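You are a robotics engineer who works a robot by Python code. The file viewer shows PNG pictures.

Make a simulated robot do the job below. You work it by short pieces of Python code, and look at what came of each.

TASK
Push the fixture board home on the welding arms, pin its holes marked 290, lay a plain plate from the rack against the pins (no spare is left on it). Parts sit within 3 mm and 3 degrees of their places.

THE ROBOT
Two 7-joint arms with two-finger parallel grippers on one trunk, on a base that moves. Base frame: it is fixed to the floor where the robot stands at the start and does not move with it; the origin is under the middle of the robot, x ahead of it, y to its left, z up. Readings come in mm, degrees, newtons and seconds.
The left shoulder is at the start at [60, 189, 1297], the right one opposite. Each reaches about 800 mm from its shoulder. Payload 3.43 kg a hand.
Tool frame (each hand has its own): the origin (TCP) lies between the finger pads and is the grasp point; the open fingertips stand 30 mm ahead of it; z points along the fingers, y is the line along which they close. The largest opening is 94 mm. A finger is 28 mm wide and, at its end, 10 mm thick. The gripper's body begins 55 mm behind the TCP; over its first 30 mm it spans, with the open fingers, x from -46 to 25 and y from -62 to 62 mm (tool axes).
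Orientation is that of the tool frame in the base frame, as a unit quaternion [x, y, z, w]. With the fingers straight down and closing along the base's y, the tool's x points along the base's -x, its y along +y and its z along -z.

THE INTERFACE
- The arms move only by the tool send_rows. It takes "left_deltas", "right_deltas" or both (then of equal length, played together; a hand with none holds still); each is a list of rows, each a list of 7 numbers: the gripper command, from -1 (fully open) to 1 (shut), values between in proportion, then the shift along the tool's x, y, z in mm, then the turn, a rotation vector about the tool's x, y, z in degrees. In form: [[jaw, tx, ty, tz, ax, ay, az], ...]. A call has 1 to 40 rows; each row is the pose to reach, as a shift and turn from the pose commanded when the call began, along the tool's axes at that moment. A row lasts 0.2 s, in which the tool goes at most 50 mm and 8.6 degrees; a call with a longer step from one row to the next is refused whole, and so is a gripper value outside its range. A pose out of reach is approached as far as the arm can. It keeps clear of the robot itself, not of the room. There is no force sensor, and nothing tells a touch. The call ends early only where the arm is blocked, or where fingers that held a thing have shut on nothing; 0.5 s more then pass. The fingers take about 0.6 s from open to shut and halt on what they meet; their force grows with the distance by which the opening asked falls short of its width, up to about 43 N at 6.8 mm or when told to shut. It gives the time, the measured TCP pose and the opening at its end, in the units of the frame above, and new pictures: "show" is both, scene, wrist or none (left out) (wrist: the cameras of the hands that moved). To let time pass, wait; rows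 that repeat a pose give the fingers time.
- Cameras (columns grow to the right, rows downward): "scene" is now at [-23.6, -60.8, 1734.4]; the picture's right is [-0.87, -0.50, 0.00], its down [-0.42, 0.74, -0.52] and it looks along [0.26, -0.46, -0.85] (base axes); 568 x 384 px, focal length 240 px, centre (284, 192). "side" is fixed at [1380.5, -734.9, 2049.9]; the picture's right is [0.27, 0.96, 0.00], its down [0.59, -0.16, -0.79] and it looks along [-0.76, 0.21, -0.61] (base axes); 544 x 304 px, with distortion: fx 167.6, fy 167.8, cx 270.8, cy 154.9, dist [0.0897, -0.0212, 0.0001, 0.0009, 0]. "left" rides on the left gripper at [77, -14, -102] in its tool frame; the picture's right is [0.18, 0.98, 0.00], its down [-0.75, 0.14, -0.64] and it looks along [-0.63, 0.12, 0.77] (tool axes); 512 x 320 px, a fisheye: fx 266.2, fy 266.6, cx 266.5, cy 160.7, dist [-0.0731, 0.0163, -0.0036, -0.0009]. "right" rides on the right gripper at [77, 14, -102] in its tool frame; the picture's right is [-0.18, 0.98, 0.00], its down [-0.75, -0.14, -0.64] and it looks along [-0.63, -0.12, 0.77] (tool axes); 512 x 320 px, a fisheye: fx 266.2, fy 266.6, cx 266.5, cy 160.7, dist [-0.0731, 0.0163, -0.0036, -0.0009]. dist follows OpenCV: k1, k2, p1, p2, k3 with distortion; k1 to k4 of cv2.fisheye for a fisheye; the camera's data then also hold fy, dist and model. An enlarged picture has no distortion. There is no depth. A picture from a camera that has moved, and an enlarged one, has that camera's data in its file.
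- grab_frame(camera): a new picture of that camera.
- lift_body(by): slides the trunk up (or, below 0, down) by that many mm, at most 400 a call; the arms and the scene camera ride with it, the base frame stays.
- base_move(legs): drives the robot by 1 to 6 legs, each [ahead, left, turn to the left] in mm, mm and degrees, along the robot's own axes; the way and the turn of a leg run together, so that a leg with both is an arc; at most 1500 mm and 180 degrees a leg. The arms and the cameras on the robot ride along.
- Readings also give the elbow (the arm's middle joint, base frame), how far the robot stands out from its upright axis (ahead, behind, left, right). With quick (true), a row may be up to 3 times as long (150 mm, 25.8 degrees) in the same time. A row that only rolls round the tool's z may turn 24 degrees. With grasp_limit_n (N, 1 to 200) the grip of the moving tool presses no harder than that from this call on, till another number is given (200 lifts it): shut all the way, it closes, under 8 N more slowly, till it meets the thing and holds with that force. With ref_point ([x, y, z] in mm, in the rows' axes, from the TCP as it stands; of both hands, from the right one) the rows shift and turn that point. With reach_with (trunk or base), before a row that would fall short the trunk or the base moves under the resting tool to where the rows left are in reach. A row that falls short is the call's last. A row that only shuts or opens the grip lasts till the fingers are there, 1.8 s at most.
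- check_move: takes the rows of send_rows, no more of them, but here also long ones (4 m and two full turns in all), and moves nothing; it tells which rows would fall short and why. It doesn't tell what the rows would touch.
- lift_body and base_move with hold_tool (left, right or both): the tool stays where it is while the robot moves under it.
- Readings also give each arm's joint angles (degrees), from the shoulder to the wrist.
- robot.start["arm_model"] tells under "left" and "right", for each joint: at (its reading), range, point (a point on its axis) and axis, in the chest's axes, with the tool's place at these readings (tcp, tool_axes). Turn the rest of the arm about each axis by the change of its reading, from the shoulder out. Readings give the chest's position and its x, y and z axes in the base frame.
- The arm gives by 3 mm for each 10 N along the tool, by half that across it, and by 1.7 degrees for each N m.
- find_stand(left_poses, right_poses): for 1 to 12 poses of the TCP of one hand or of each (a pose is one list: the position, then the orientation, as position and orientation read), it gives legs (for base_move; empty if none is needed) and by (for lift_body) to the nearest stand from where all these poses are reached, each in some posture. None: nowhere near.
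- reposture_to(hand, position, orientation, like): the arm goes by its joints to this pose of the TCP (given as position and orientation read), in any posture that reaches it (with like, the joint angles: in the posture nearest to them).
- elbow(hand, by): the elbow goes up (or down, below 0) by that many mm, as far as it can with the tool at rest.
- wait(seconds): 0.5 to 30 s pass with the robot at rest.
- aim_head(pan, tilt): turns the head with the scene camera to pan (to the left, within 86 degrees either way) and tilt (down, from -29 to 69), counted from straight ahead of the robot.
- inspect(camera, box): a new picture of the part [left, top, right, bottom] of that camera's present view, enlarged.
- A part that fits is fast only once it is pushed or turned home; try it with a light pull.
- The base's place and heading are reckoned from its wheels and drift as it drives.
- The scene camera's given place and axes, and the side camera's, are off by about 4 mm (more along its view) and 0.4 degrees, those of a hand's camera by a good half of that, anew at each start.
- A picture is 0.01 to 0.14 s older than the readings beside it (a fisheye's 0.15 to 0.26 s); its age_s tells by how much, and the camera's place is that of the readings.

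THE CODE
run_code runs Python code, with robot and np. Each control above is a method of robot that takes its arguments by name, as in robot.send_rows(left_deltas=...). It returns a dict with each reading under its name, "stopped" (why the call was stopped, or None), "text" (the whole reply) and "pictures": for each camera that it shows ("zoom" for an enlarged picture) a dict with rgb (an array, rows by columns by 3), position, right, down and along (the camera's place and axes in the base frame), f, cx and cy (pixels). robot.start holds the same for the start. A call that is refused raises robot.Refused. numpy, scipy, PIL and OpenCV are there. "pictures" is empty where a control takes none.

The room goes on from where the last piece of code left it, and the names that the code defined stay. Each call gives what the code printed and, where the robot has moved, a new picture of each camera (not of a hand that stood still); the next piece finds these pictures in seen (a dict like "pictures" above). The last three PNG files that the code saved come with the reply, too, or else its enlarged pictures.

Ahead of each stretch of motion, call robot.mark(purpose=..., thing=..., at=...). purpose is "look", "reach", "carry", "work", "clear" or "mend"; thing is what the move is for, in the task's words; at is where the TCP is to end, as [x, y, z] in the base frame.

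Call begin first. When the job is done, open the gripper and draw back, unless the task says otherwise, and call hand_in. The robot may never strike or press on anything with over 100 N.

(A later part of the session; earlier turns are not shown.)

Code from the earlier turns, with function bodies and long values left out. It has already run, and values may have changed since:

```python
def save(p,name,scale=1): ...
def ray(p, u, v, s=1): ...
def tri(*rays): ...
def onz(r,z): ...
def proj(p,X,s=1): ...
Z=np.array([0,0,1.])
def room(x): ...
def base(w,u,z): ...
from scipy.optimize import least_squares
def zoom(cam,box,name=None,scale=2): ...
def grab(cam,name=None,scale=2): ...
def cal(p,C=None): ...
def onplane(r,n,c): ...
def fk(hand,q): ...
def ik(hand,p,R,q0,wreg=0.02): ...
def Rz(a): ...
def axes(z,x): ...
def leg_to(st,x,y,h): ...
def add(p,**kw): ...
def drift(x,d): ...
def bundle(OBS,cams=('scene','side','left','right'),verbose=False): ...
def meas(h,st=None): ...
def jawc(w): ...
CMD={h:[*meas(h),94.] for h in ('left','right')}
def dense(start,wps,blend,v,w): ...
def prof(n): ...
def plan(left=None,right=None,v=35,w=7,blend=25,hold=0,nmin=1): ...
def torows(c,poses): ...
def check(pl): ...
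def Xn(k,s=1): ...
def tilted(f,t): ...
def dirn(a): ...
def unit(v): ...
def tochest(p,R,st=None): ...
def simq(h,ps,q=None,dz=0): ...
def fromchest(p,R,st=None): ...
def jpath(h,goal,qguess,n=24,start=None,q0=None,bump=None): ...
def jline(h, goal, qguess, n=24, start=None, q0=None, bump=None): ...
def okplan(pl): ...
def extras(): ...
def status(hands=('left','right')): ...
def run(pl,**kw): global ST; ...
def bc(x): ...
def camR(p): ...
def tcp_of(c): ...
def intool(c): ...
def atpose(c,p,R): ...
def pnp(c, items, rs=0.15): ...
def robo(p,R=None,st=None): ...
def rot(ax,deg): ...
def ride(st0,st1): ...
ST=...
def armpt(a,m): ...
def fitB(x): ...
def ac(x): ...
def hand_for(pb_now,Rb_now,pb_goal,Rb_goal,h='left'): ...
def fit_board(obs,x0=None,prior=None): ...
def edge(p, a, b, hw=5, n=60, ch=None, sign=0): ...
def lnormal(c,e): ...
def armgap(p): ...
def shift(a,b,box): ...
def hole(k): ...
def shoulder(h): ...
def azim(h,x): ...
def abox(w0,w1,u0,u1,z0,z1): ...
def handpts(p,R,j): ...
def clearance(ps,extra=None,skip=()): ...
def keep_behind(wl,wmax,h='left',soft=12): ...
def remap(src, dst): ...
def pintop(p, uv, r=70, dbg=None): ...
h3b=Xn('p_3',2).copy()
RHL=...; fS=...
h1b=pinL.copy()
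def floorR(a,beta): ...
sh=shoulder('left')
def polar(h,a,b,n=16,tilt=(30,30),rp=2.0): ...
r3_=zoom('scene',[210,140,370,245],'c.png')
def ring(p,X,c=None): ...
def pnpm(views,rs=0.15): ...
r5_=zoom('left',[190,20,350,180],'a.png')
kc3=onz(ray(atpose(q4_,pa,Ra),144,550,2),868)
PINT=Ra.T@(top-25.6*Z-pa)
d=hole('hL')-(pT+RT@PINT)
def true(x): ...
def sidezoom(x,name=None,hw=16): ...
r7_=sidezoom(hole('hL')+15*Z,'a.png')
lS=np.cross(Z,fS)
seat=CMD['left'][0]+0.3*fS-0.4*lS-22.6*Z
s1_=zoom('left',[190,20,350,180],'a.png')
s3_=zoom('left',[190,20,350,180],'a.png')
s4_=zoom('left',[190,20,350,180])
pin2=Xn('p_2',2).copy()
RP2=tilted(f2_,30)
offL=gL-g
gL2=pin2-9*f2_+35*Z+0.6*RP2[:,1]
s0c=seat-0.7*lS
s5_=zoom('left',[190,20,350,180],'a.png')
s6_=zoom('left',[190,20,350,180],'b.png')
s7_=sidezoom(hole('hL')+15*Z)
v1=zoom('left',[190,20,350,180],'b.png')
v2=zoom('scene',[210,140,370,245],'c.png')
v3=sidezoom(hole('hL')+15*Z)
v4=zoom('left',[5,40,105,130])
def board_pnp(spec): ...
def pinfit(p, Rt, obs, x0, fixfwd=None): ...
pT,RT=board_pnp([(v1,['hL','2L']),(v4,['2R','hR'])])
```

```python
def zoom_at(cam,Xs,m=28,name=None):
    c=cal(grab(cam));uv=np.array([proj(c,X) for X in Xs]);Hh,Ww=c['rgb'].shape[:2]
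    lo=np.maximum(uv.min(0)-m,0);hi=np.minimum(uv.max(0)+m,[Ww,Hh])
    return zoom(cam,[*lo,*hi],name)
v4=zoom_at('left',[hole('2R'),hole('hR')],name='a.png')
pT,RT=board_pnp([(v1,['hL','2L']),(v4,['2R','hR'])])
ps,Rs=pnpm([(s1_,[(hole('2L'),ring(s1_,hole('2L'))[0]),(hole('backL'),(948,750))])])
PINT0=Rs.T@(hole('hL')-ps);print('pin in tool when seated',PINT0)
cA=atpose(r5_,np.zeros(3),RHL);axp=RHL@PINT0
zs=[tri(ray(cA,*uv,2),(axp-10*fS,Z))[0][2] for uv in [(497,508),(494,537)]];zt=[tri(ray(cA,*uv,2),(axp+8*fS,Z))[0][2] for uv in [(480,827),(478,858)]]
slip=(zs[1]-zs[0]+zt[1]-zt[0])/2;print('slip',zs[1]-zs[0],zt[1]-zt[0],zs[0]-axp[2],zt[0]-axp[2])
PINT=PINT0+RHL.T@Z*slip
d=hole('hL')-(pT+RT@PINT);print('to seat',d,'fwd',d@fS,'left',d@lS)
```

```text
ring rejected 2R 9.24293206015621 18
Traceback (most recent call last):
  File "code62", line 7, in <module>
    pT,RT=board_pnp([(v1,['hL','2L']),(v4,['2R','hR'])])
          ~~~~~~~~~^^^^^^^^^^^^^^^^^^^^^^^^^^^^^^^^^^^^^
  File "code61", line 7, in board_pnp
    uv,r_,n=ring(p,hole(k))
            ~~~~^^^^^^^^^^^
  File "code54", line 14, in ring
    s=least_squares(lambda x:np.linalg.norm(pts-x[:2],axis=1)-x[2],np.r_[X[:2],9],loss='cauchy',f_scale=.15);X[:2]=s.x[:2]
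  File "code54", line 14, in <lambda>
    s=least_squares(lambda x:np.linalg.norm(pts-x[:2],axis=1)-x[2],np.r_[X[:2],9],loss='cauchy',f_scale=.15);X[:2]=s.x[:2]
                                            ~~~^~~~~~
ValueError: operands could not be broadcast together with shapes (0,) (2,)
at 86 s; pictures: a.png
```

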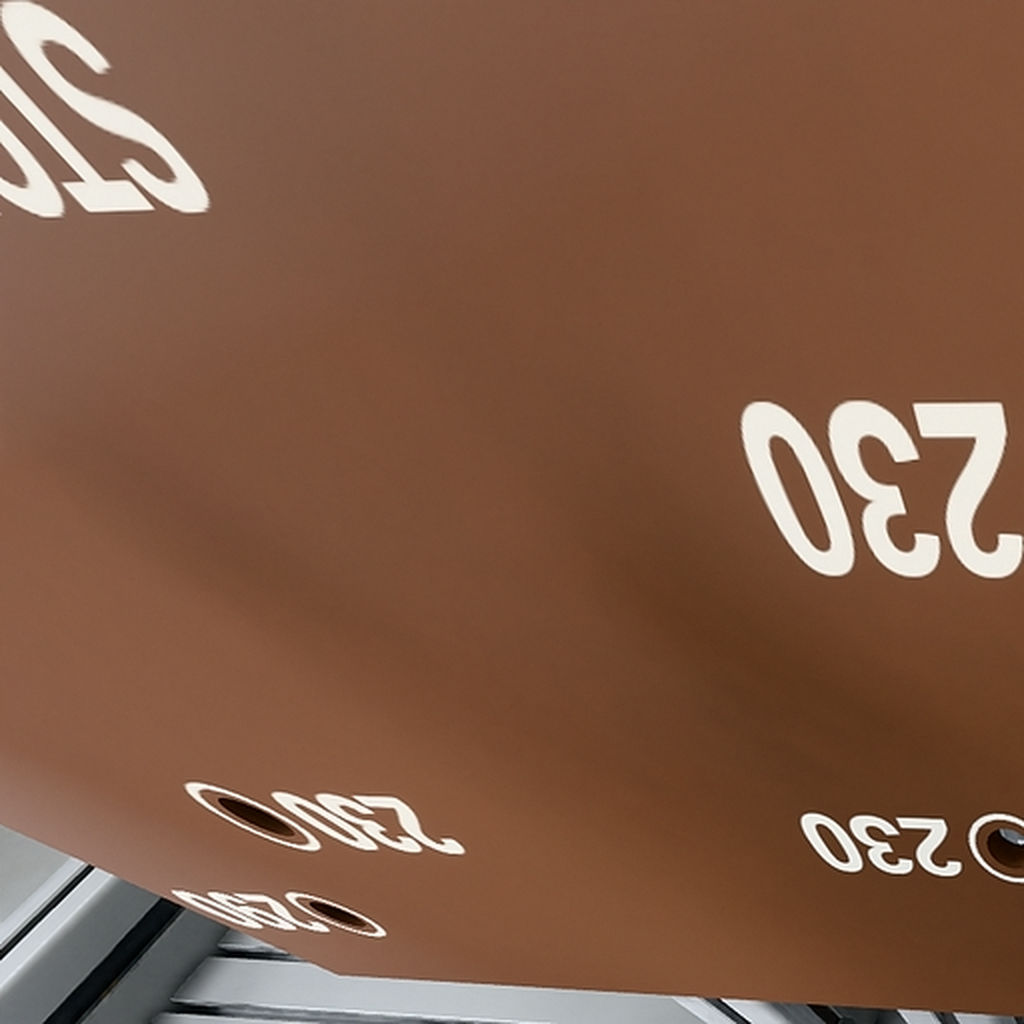

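```python
def board_pnp(spec):
    pose=None
    for n_ in (1,len(spec)):
        views=[]
        for p,ks in spec[:n_]:
            it=[]
            for k in ks:
                try: uv,r_,n=ring(p,hole(k),atpose(p,*pose) if pose else None)
                except Exception: print('ring lost',k);continue
                if abs(r_-8.6)<.5 and n>=14: it.append((hole(k),uv))
                else: print('ring rejected',k,r_,n)
            views.append((p,it))
        pose=pnpm(views)
    return pose
pT,RT=board_pnp([(v1,['hL','2L']),(v4,['2R','hR'])])
ps,Rs=pnpm([(s1_,[(hole('2L'),ring(s1_,hole('2L'))[0]),(hole('backL'),(948,750))])])
PINT0=Rs.T@(hole('hL')-ps);print('pin in tool when seated',PINT0)
cA=atpose(r5_,np.zeros(3),RHL);axp=RHL@PINT0
zs=[tri(ray(cA,*uv,2),(axp-10*fS,Z))[0][2] for uv in [(497,508),(494,537)]];zt=[tri(ray(cA,*uv,2),(axp+8*fS,Z))[0][2] for uv in [(480,827),(478,858)]]
slip=(zs[1]-zs[0]+zt[1]-zt[0])/2;print('slip',zs[1]-zs[0],zt[1]-zt[0],zs[0]-axp[2],zt[0]-axp[2])
PINT=PINT0+RHL.T@Z*slip
d=hole('hL')-(pT+RT@PINT);print('to seat',d,'fwd',d@fS,'left',d@lS)
```

```text
pnp res [ 0.2 -0.2 -0.1  0.2] [1.3, -1.6, -4.31, 0.01, 0.0, 0.01]
pnp res [-0.1 -0.1  0.1 -0.5 -0.   0.9 -0.1  0.8] [1.41, -1.58, -4.31, 0.01, 0.1, 0.1]
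pnp res [-0.   0.1  0.1 -0.1] [1.08, -0.69, -1.39, 0.01, 0.01, 0.01]
pin in tool when seated [ 8.4 -0.4 34.6]
slip 3.32561385540237 3.425606790055874 0.266160574052833 26.044679011913907
to seat [  1.5   0.9 -20.9] fwd -1.3660333251861247 left 1.0365059634671772
at 86 s; pictures: none, as the robot has not moved
```

```python
PINT[1]=-0.7
robot.mark(purpose='mend',thing='second pin back into the left rear 290 hole',at=list(seat))
c0=CMD['left'][0]-1.3*fS+1.4*lS
run({'left':[(c0-1*Z,RHL,0),(c0-2*Z,RHL,0)]})
v5=zoom('left',[190,20,350,180],'a.png');v6=zoom_at('left',[hole('2R'),hole('hR')]);v7=sidezoom(hole('hL')+15*Z,'b.png')
pT,RT=board_pnp([(v5,['hL','2L']),(v6,['2R','hR'])])
d=hole('hL')-(pT+RT@PINT);print('to seat',d,'fwd',d@fS,'left',d@lS)
```

```text
left pos [ -84.1 -823.8 1239.2] err [-1.8  0.3  0.1] rot err(base) [0.01, 0.12, -0.19] width 18.3 q [-11.8, 46.5, 4.3, 60.6, 0.4, 38.5, -0.6]
chest [-23.2, -150.9, 1301.9] stopped None []
pnp res [-0.1  0.2  0.1 -0.1] [-0.19, -1.09, -2.53, -0.01, -0.0, -0.01]
pnp res [-0.8 -0.2  0.8 -0.3 -0.1  0.7 -0.5  0.8] [0.08, -0.8, -2.22, 0.01, 0.11, 0.0]
to seat [  0.3  -0.6 -20.8] fwd 0.42930753724887344 left 0.4570526272526149
at 87 s; pictures: scene, side, a.png, b.png
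```

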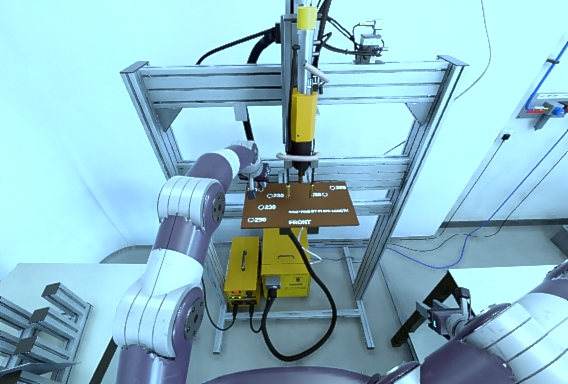

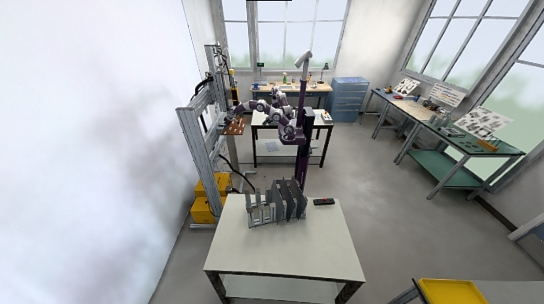

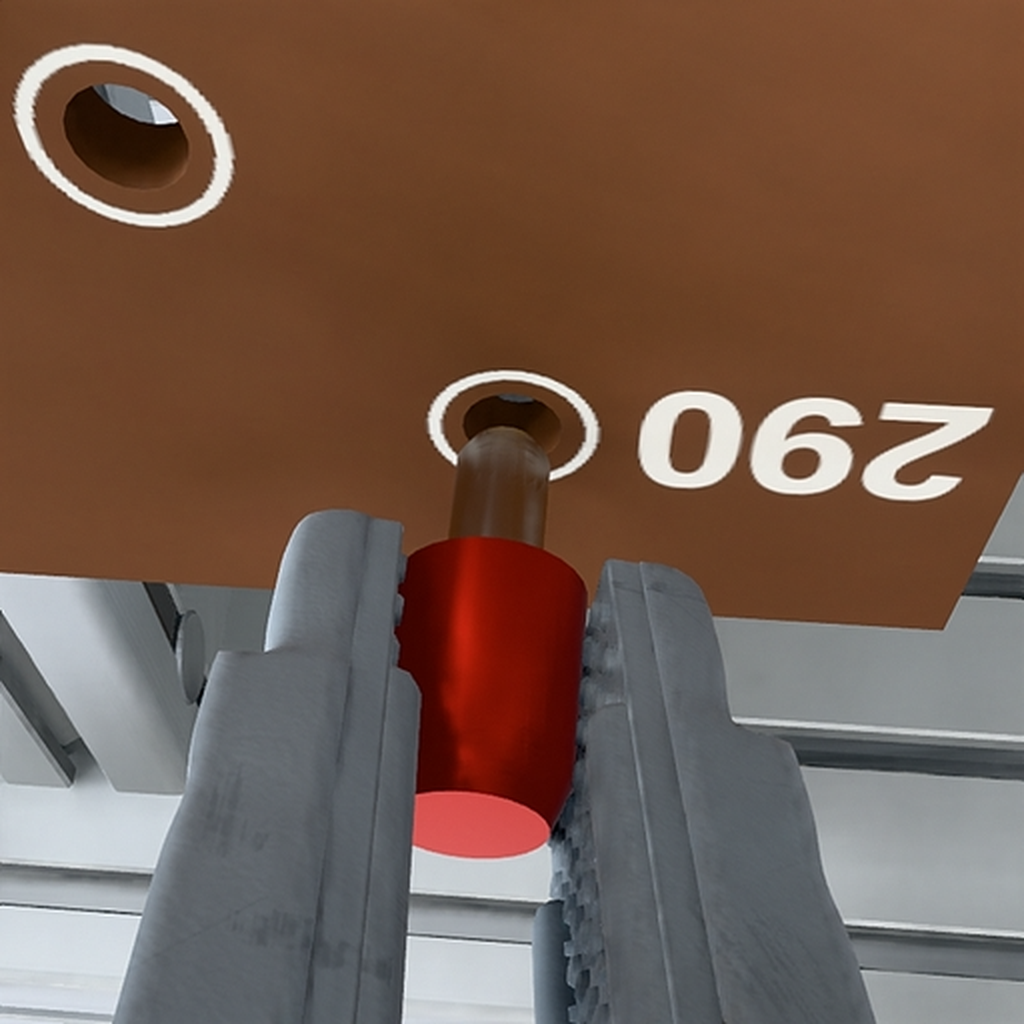

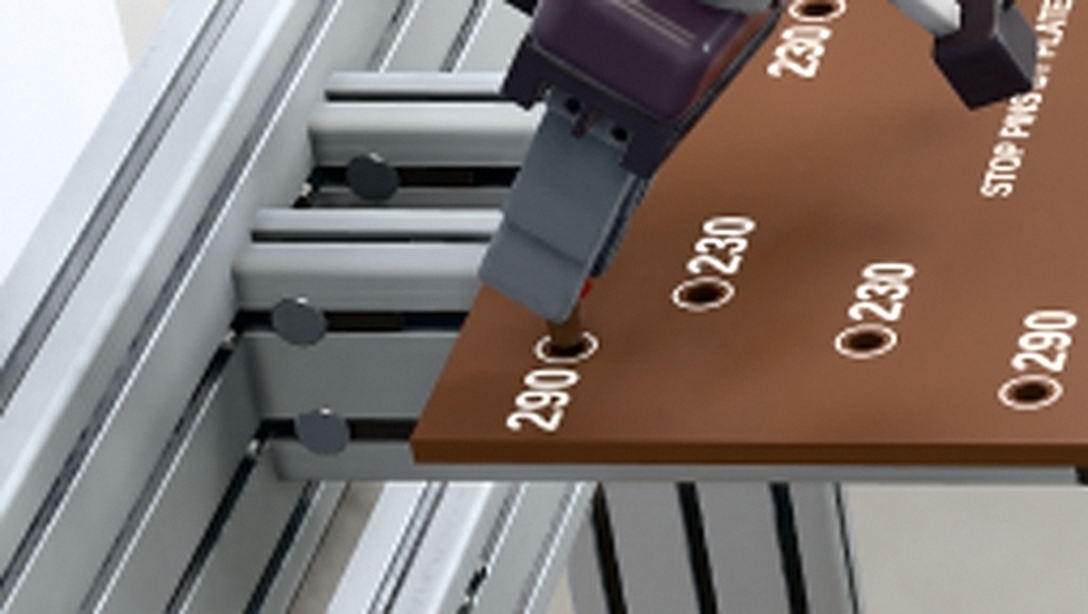

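```python
c1=CMD['left'][0]+0.5*fS+0.6*lS
run({'left':[(c1-k*Z,RHL,0) for k in (2,4.5,7,9)]})
e=meas('left')[0]-CMD['left'][0];w0=sidezoom(hole('hL')+15*Z);sb=shift(v7,w0,(660,200,1080,480));print('board',sb)
if e[2]<1.8 and np.abs(sb).max()<2:
    run({'left':[(c1-k*Z,RHL,0) for k in (13,17,19.5,21.3)]})
w1=zoom('left',[190,20,350,180],'a.png');w2=sidezoom(hole('hL')+15*Z,'b.png');w3=zoom('scene',[210,140,370,245],'c.png')
print('board',shift(v7,w2,(660,200,1080,480)),shift(v2,w3,(780,300,1000,430)))
```

```text
left pos [ -84.9 -824.8 1230. ] err [-2.9 -0.  -0.1] rot err(base) [0.03, 0.13, -0.1] width 18.3 q [-11.6, 47.3, 4.7, 60.5, 0.6, 37.4, -0.9]
chest [-23.4, -150.5, 1301.9] stopped None []
board [-0.02, -0.01]
left pos [ -84.9 -824.8 1221.1] err [-2.9 -0.   3.3] rot err(base) [-0.23, 0.13, -0.01] width 18.3 q [-11.6, 47.6, 5.4, 60.9, 0.6, 35.8, -0.9]
chest [-23.1, -149.5, 1301.9] stopped None []
board [0.02, 0.02] [-1.34, -0.19]
at 89 s; pictures: scene, left, side, a.png, b.png, c.png
```

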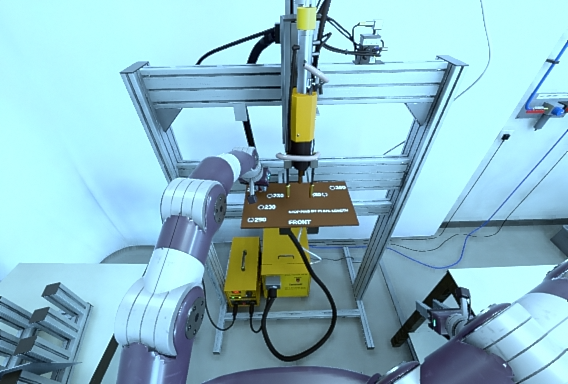

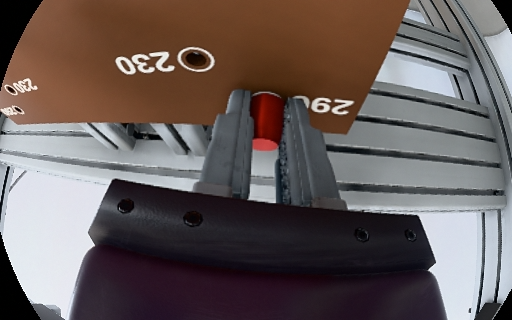

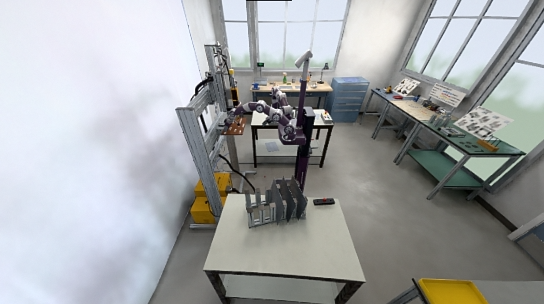

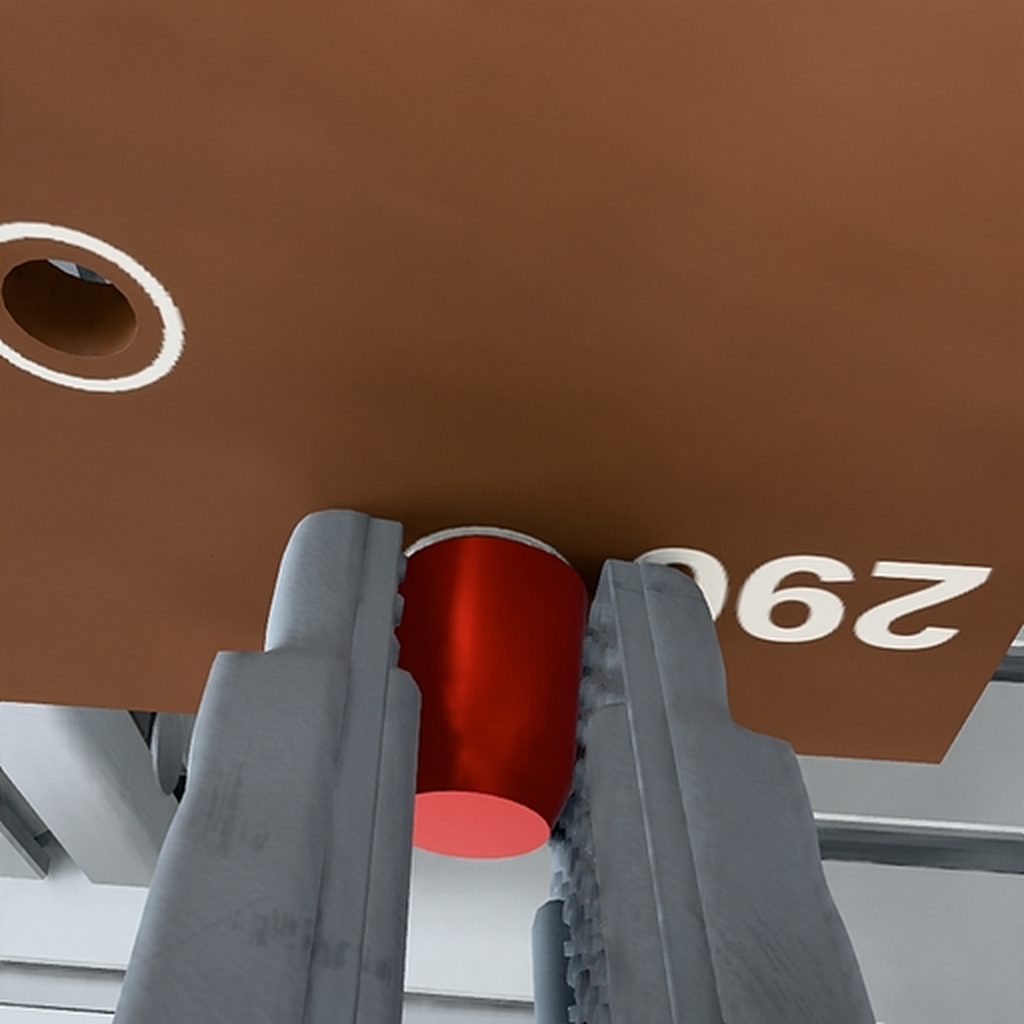

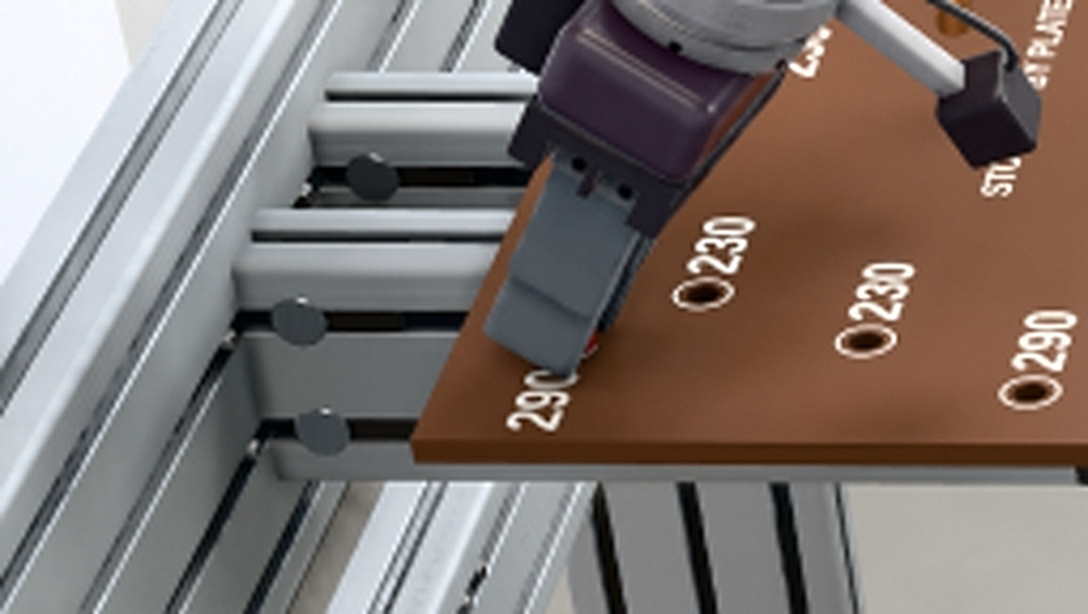

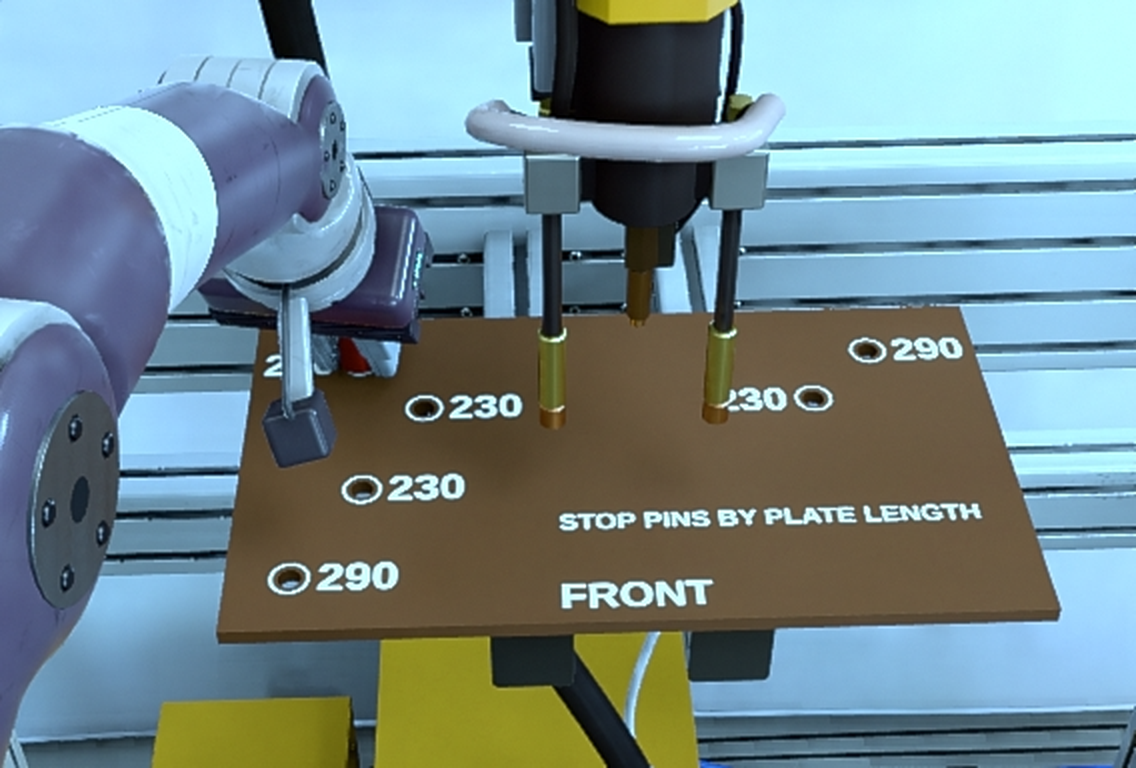

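```python
c2=c1-1.2*lS-0.3*fS-15*Z
robot.mark(purpose='work',thing='press the second pin home in the left rear 290 hole',at=list(c2))
run({'left':[(c2-2.5*Z,RHL,0),(c2-2.5*Z,RHL,26),(c2,RHL,26)]})
x0_=zoom('left',[190,20,350,180],'a.png')
run({'left':[(c2,RHL,0)]})
x1_=zoom('left',[190,20,350,180])
run({'left':[(c2-k*Z,RHL,0) for k in (2.5,5,5)]})
x2_=zoom('left',[190,20,350,180],'b.png');x3_=sidezoom(hole('hL')+15*Z)
print('press shift',shift(x1_,x2_,(720,510,1010,660)),'board',shift(v7,x3_,(660,200,1080,480)))
```

```text
left pos [ -84.3 -824.7 1223.2] err [-1.3 -0.6 -0.9] rot err(base) [-0.17, 0.03, 0.01] width 25.6 q [-11.8, 47.2, 5.3, 61.1, 0.3, 36.2, -0.6]
chest [-23.1, -149.6, 1302.4] stopped None []
left pos [ -84.5 -824.6 1223.4] err [-1.5 -0.5 -0.7] rot err(base) [-0.03, -0.18, -0.02] width 18.4 q [-11.8, 47.4, 5.2, 60.8, 0.1, 36.7, -0.4]
chest [-23.1, -149.5, 1302.4] stopped None []
left pos [ -84.4 -824.2 1223.3] err [-1.4 -0.1  4.2] rot err(base) [-0.44, -0.01, -0.05] width 18.4 q [-11.9, 47.2, 5.5, 61.1, 0.0, 35.7, -0.3]
chest [-23.7, -148.2, 1302.0] stopped None []
press shift [0.66, 0.37] board [0.01, 0.01]
at 91 s; pictures: scene, side, a.png, b.png
```

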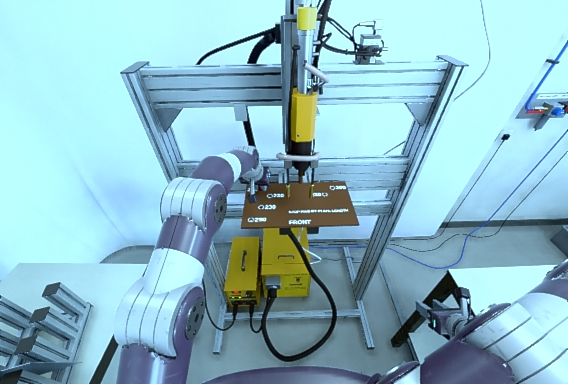

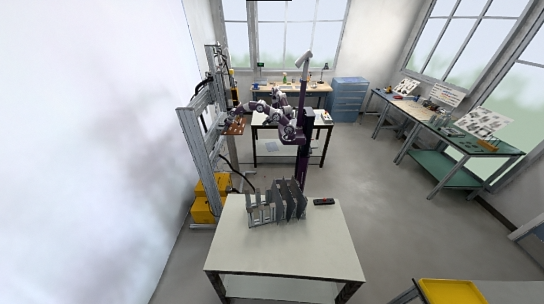

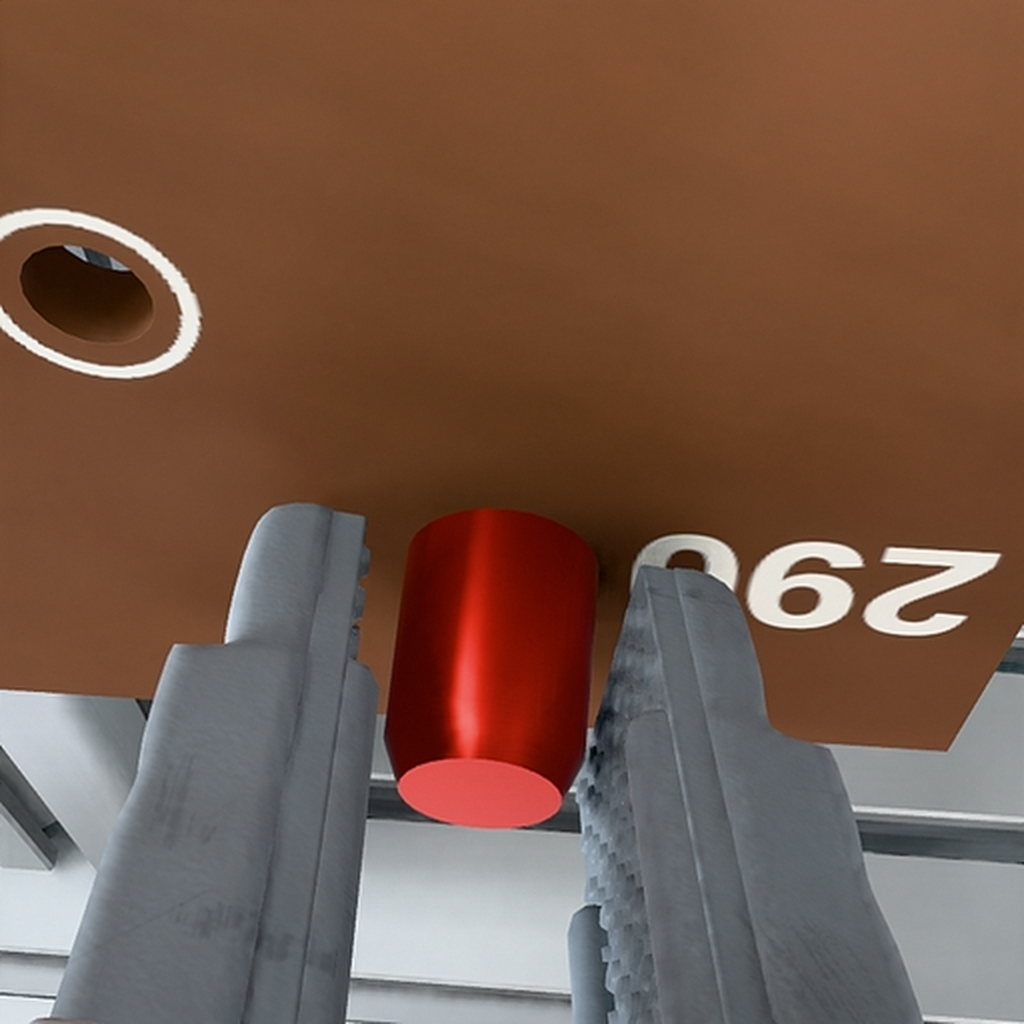

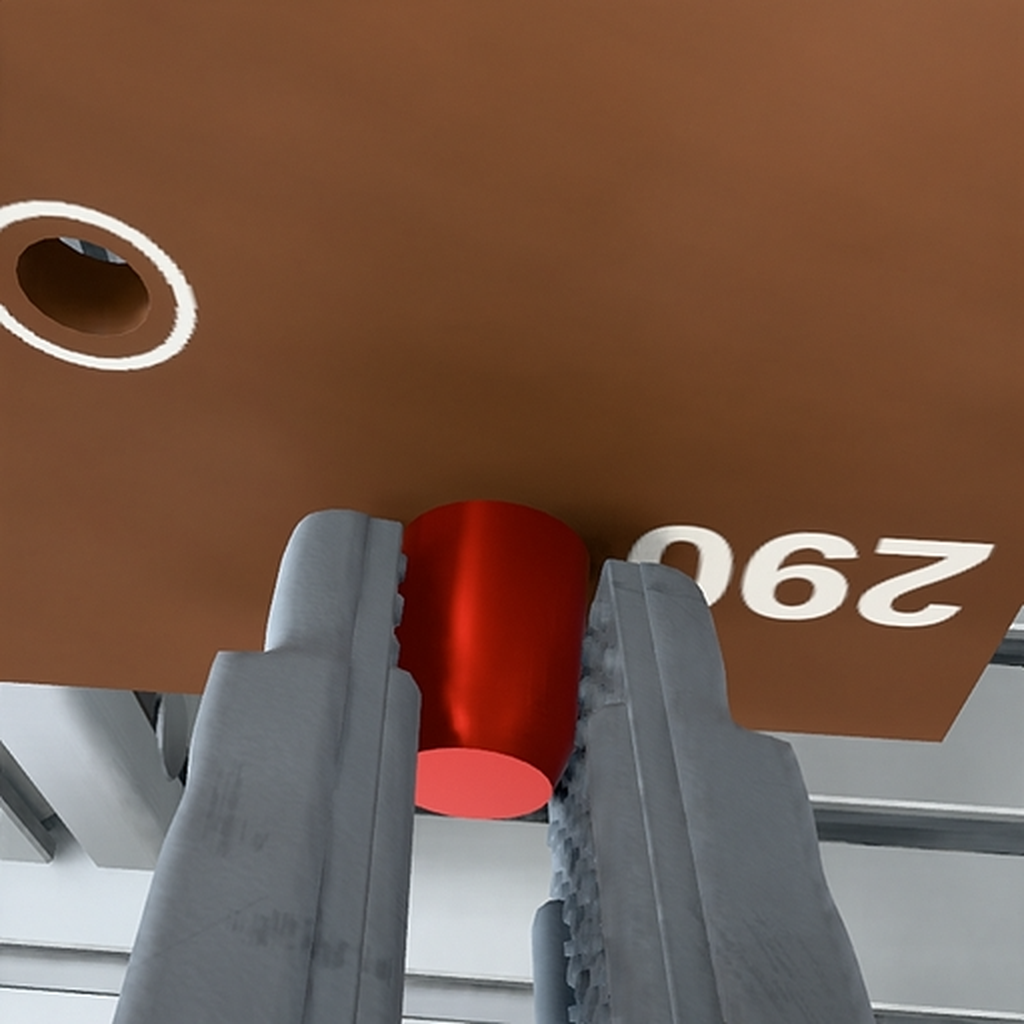

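```python
run({'left':[(c2+k*Z,RHL,0) for k in (-2,0,0.9)]})
x4_=zoom('left',[190,20,350,180],'a.png')
print('pull shift',shift(x1_,x4_,(720,510,1010,660)),shift(x1_,x4_,(10,190,210,380)))
```

```text
left pos [ -85.4 -825.  1223.6] err [-2.4 -0.9 -1.4] rot err(base) [-0.06, -0.19, -0.11] width 18.4 q [-11.9, 47.2, 5.3, 61.0, 0.1, 36.4, -0.3]
chest [-23.0, -150.6, 1302.3] stopped None []
pull shift [0.85, 0.52] [1.27, 1.6]
at 92 s; pictures: scene, side, a.png
```

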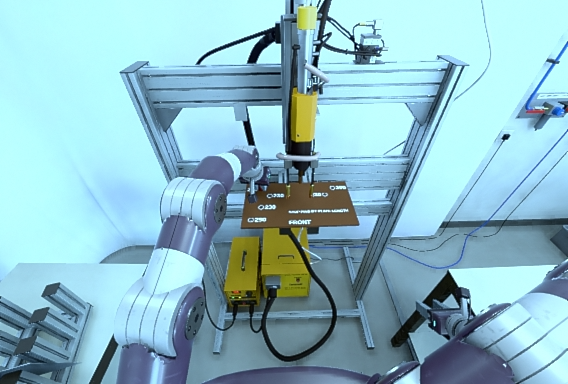

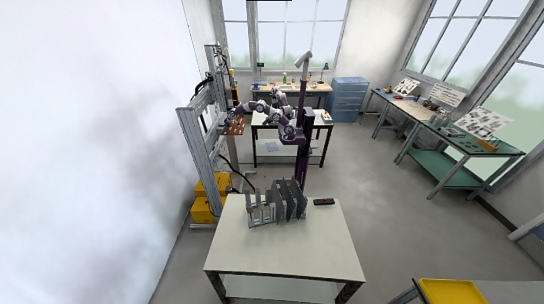

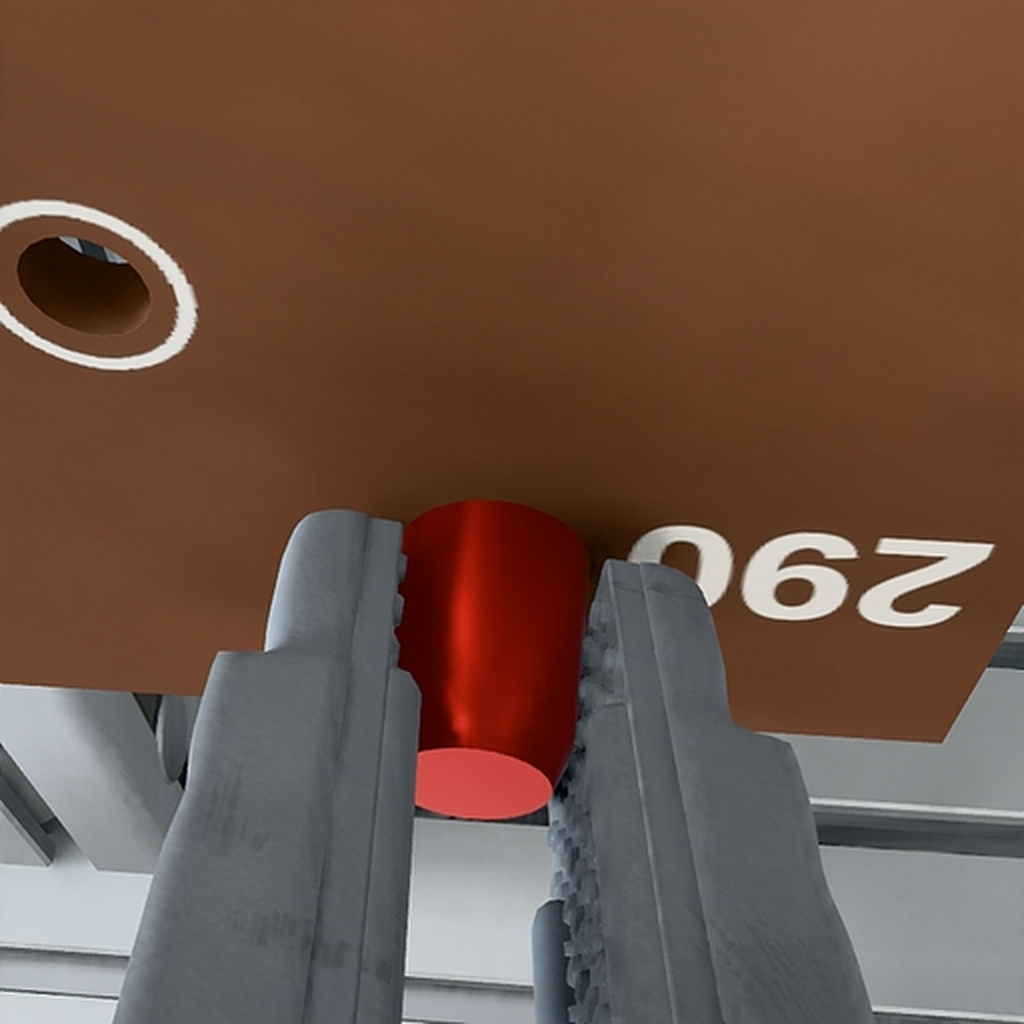

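```python
neutral=c2
robot.mark(purpose='clear',thing='second pin',at=list(neutral+42*Z-15*fS))
run({'left':[(neutral,RHL,0),(neutral,RHL,36)]})
a_=(neutral+42*Z-15*fS,RHL,36)
up=(np.r_[(sh+500*dirn(azim('left',pin2)-3))[:2],1175],tilted(dirn(azim('left',pin2)-3),30),36)
pl=plan(left=[a_]+polar('left',a_,up)+[(gL2-offL+60*Z,RP2,36),(gL2-offL+10*Z,RP2,36)],v=45,w=7.5,blend=16)
clearance(pl['left'][1:]);print([np.round([(p-neutral)@fS,(p-neutral)@lS,(p-neutral)[2]],1) for p,_,_ in pl['left'][:3]])
if ST['left_gripper_width']>33 and okplan(pl):
    robot.mark(purpose='reach',thing='third pin',at=list(gL2-offL))
    run(pl)
    u1=zoom('left',[110,0,390,180],'a.png');u2=zoom('scene',[210,140,370,245],'b.png');u3=sidezoom(hole('hL')+15*Z,'c.png')
    c=atpose(u1,gL2+10*Z,RP2)
    for k in ('p_2','k_c1','t_c1','k_c2','t_c2'): print(k,proj(c,Xn(k,2),2))
```

```text
left pos [ -84.1 -823.4 1224.7] err [-1.1  0.7  0.6] rot err(base) [-0.04, -0.22, -0.17] width 35.4 q [-11.8, 47.3, 5.3, 60.9, 0.1, 36.6, -0.4]
chest [-23.0, -150.5, 1302.4] stopped None []
{'board': (33, 0), 'arms': (60, 0), 'legs': (55, 0), 'gun': (29, 0), 'beam': (110, 0), 'rack': (82, 25)}
[array([-3.8,  0. , 10.5]), array([-11.3,   0.5,  31.4]), array([-21.4,  27.2,  41.9])]
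37 rows; every row is in reach
left pos [670.4 -65.7 916.8] err [-1.7 -2.7 -0.8] rot err(base) [-0.32, -0.13, -0.37] width 35.4 q [119.1, 66.4, 24.2, 66.2, -1.8, -6.8, 1.8]
chest [-20.4, -147.2, 1302.5] stopped None []
p_2 [592.6 678.1]
k_c1 [171.5 227. ]
t_c1 [225.8 116.9]
k_c2 [926.3 673.1]
t_c2 [917.7 589.3]
at 101 s; pictures: scene, left, side, a.png, b.png, c.png
```

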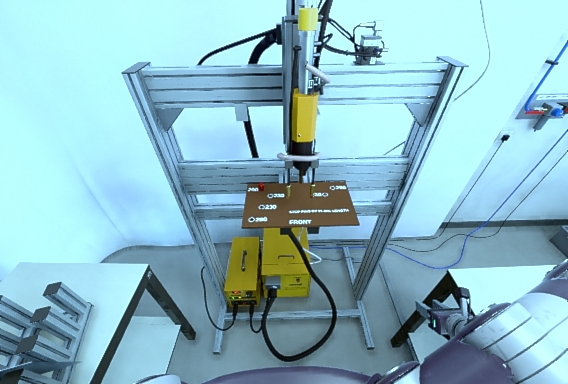

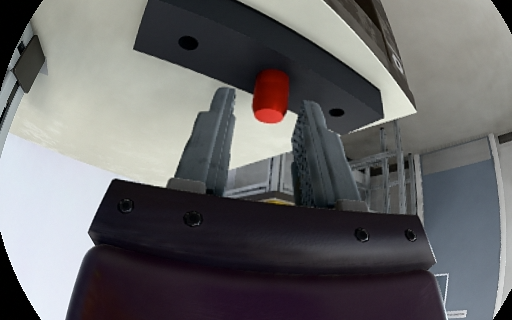

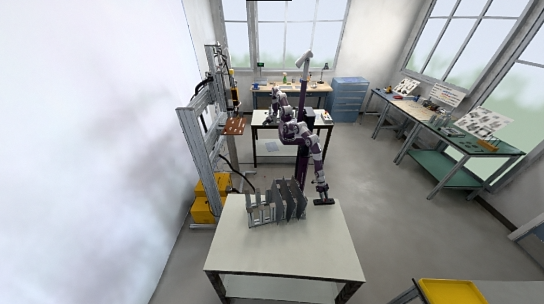

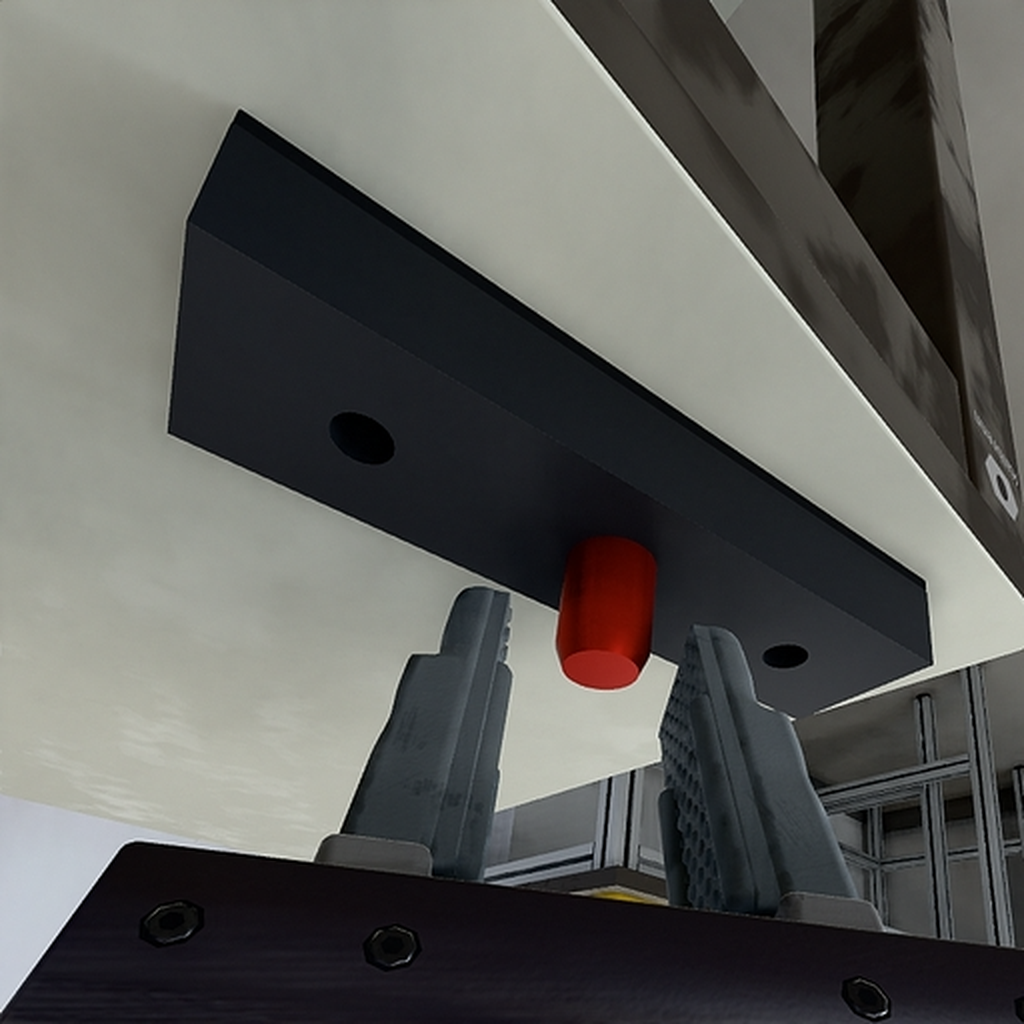

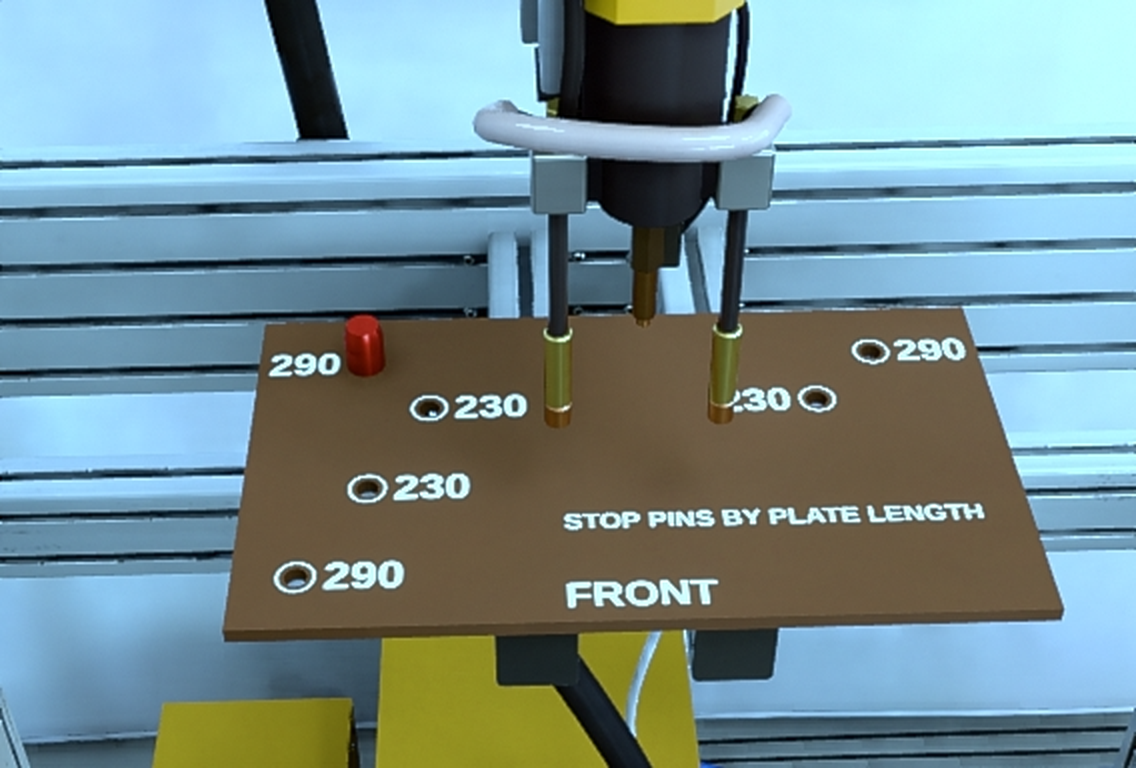

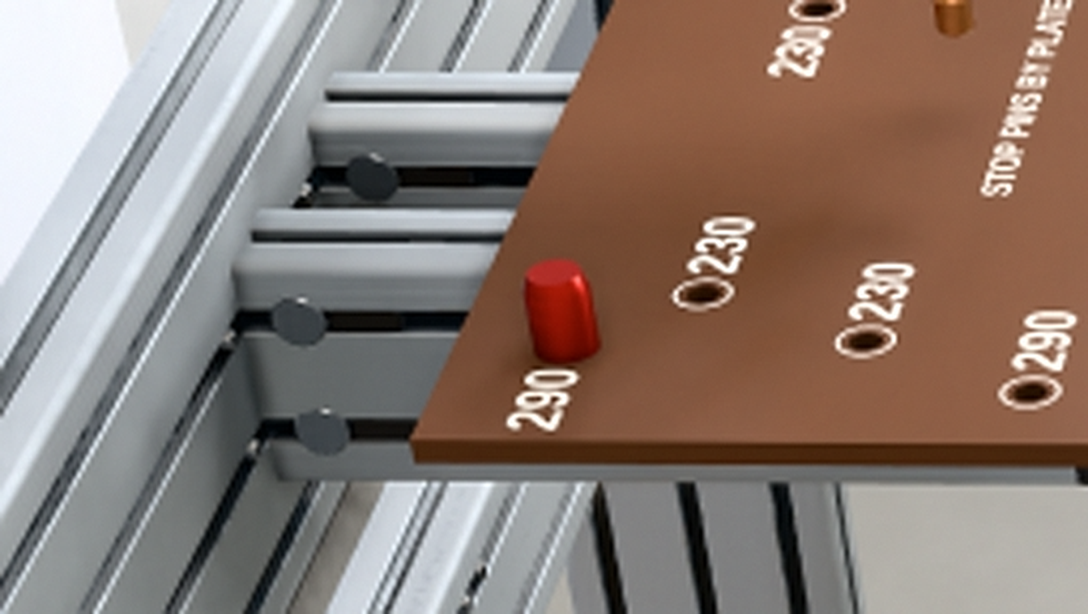

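```python
pT,RT=pnp(u1,[(h1b,(362,438.5)),(Xn('p_2',2),(601,670)),(h3b,(785.5,656)),(Xn('k_c1',2),(187,219)),(Xn('t_c1',2),(240,109)),(Xn('k_c2',2),(933,664)),(Xn('t_c2',2),(924,581)),(kc3,(168,432))])
corr=gL2+0.5*Z-pT;print('to go',corr)
assert np.linalg.norm(corr[:2])<5 and 8<-corr[2]<14
g2=CMD['left'][0]+corr
ok=run({'left':[(CMD['left'][0]+corr*[1,1,.5],RP2,36),(g2,RP2,36),(g2,RP2,0)]})
y0=zoom('left',[190,20,350,180],'a.png');y0w=zoom('left',[110,0,390,180],'b.png')
fT=dirn(azim('left',hole('hS')));lT=np.cross(Z,fT);RHS=tilted(fT,30);hovHS=hole('hS')-9*fT+(35+40)*Z
up=(np.r_[(sh+500*dirn(azim('left',pin2)-3))[:2],1185],tilted(dirn(azim('left',pin2)-3),30),0)
if ok and 17<ST['left_gripper_width']<21:
    robot.mark(purpose='carry',thing='third pin to the front-left 290 hole',at=list(hovHS-40*Z))
    first=[(g2+k*Z,RP2,0) for k in (4,12)]
    CMD['left']=list(first[-1])
    pl=plan(left=[(g2+60*Z,RP2,0),up]+polar('left',up,(hovHS,RHS,0)),v=42,w=7.5,blend=20)
    CMD['left']=[g2,RP2,0];pl['left']=first+pl['left']
    clearance(pl['left'],extra=np.array([[18,0,51.]]))
    if okplan(pl):
        run(pl)
        y1=zoom('left',[190,20,350,180],'c.png')
```

```text
pnp res [ 1.  -0.6 -0.5 -1.9 -0.3  1.   0.1 -1.2 -0.1  1.5  0.2  1.   0.5  0.8 -0.8  0.2] [ 0.5  2.1 -0.5  0.  -0.  -0. ]
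to go [ -0.7   1.1 -12. ]
left pos [668.5 -63.5 905.3] err [-2.9 -1.6 -0.3] rot err(base) [0.12, 0.06, 0.11] width 18.5 q [119.1, 68.5, 24.4, 64.4, 1.8, -7.3, -1.6]
chest [-20.2, -147.1, 1302.5] stopped None []
{'board': (18, 35), 'arms': (93, 37), 'legs': (69, 37), 'gun': (50, 37), 'rack': (75, 13)}
38 rows; every row is in reach
left pos [ -35.6 -690.4 1261.2] err [-3.7 -2.8  0.1] rot err(base) [-0.2, -0.02, 0.04] width 18.5 q [-12.4, 10.6, 22.2, 93.4, 0.2, 23.5, -0.1]
chest [-23.8, -148.9, 1299.4] stopped None []
at 111 s; pictures: scene, left, side, a.png, b.png, c.png
```

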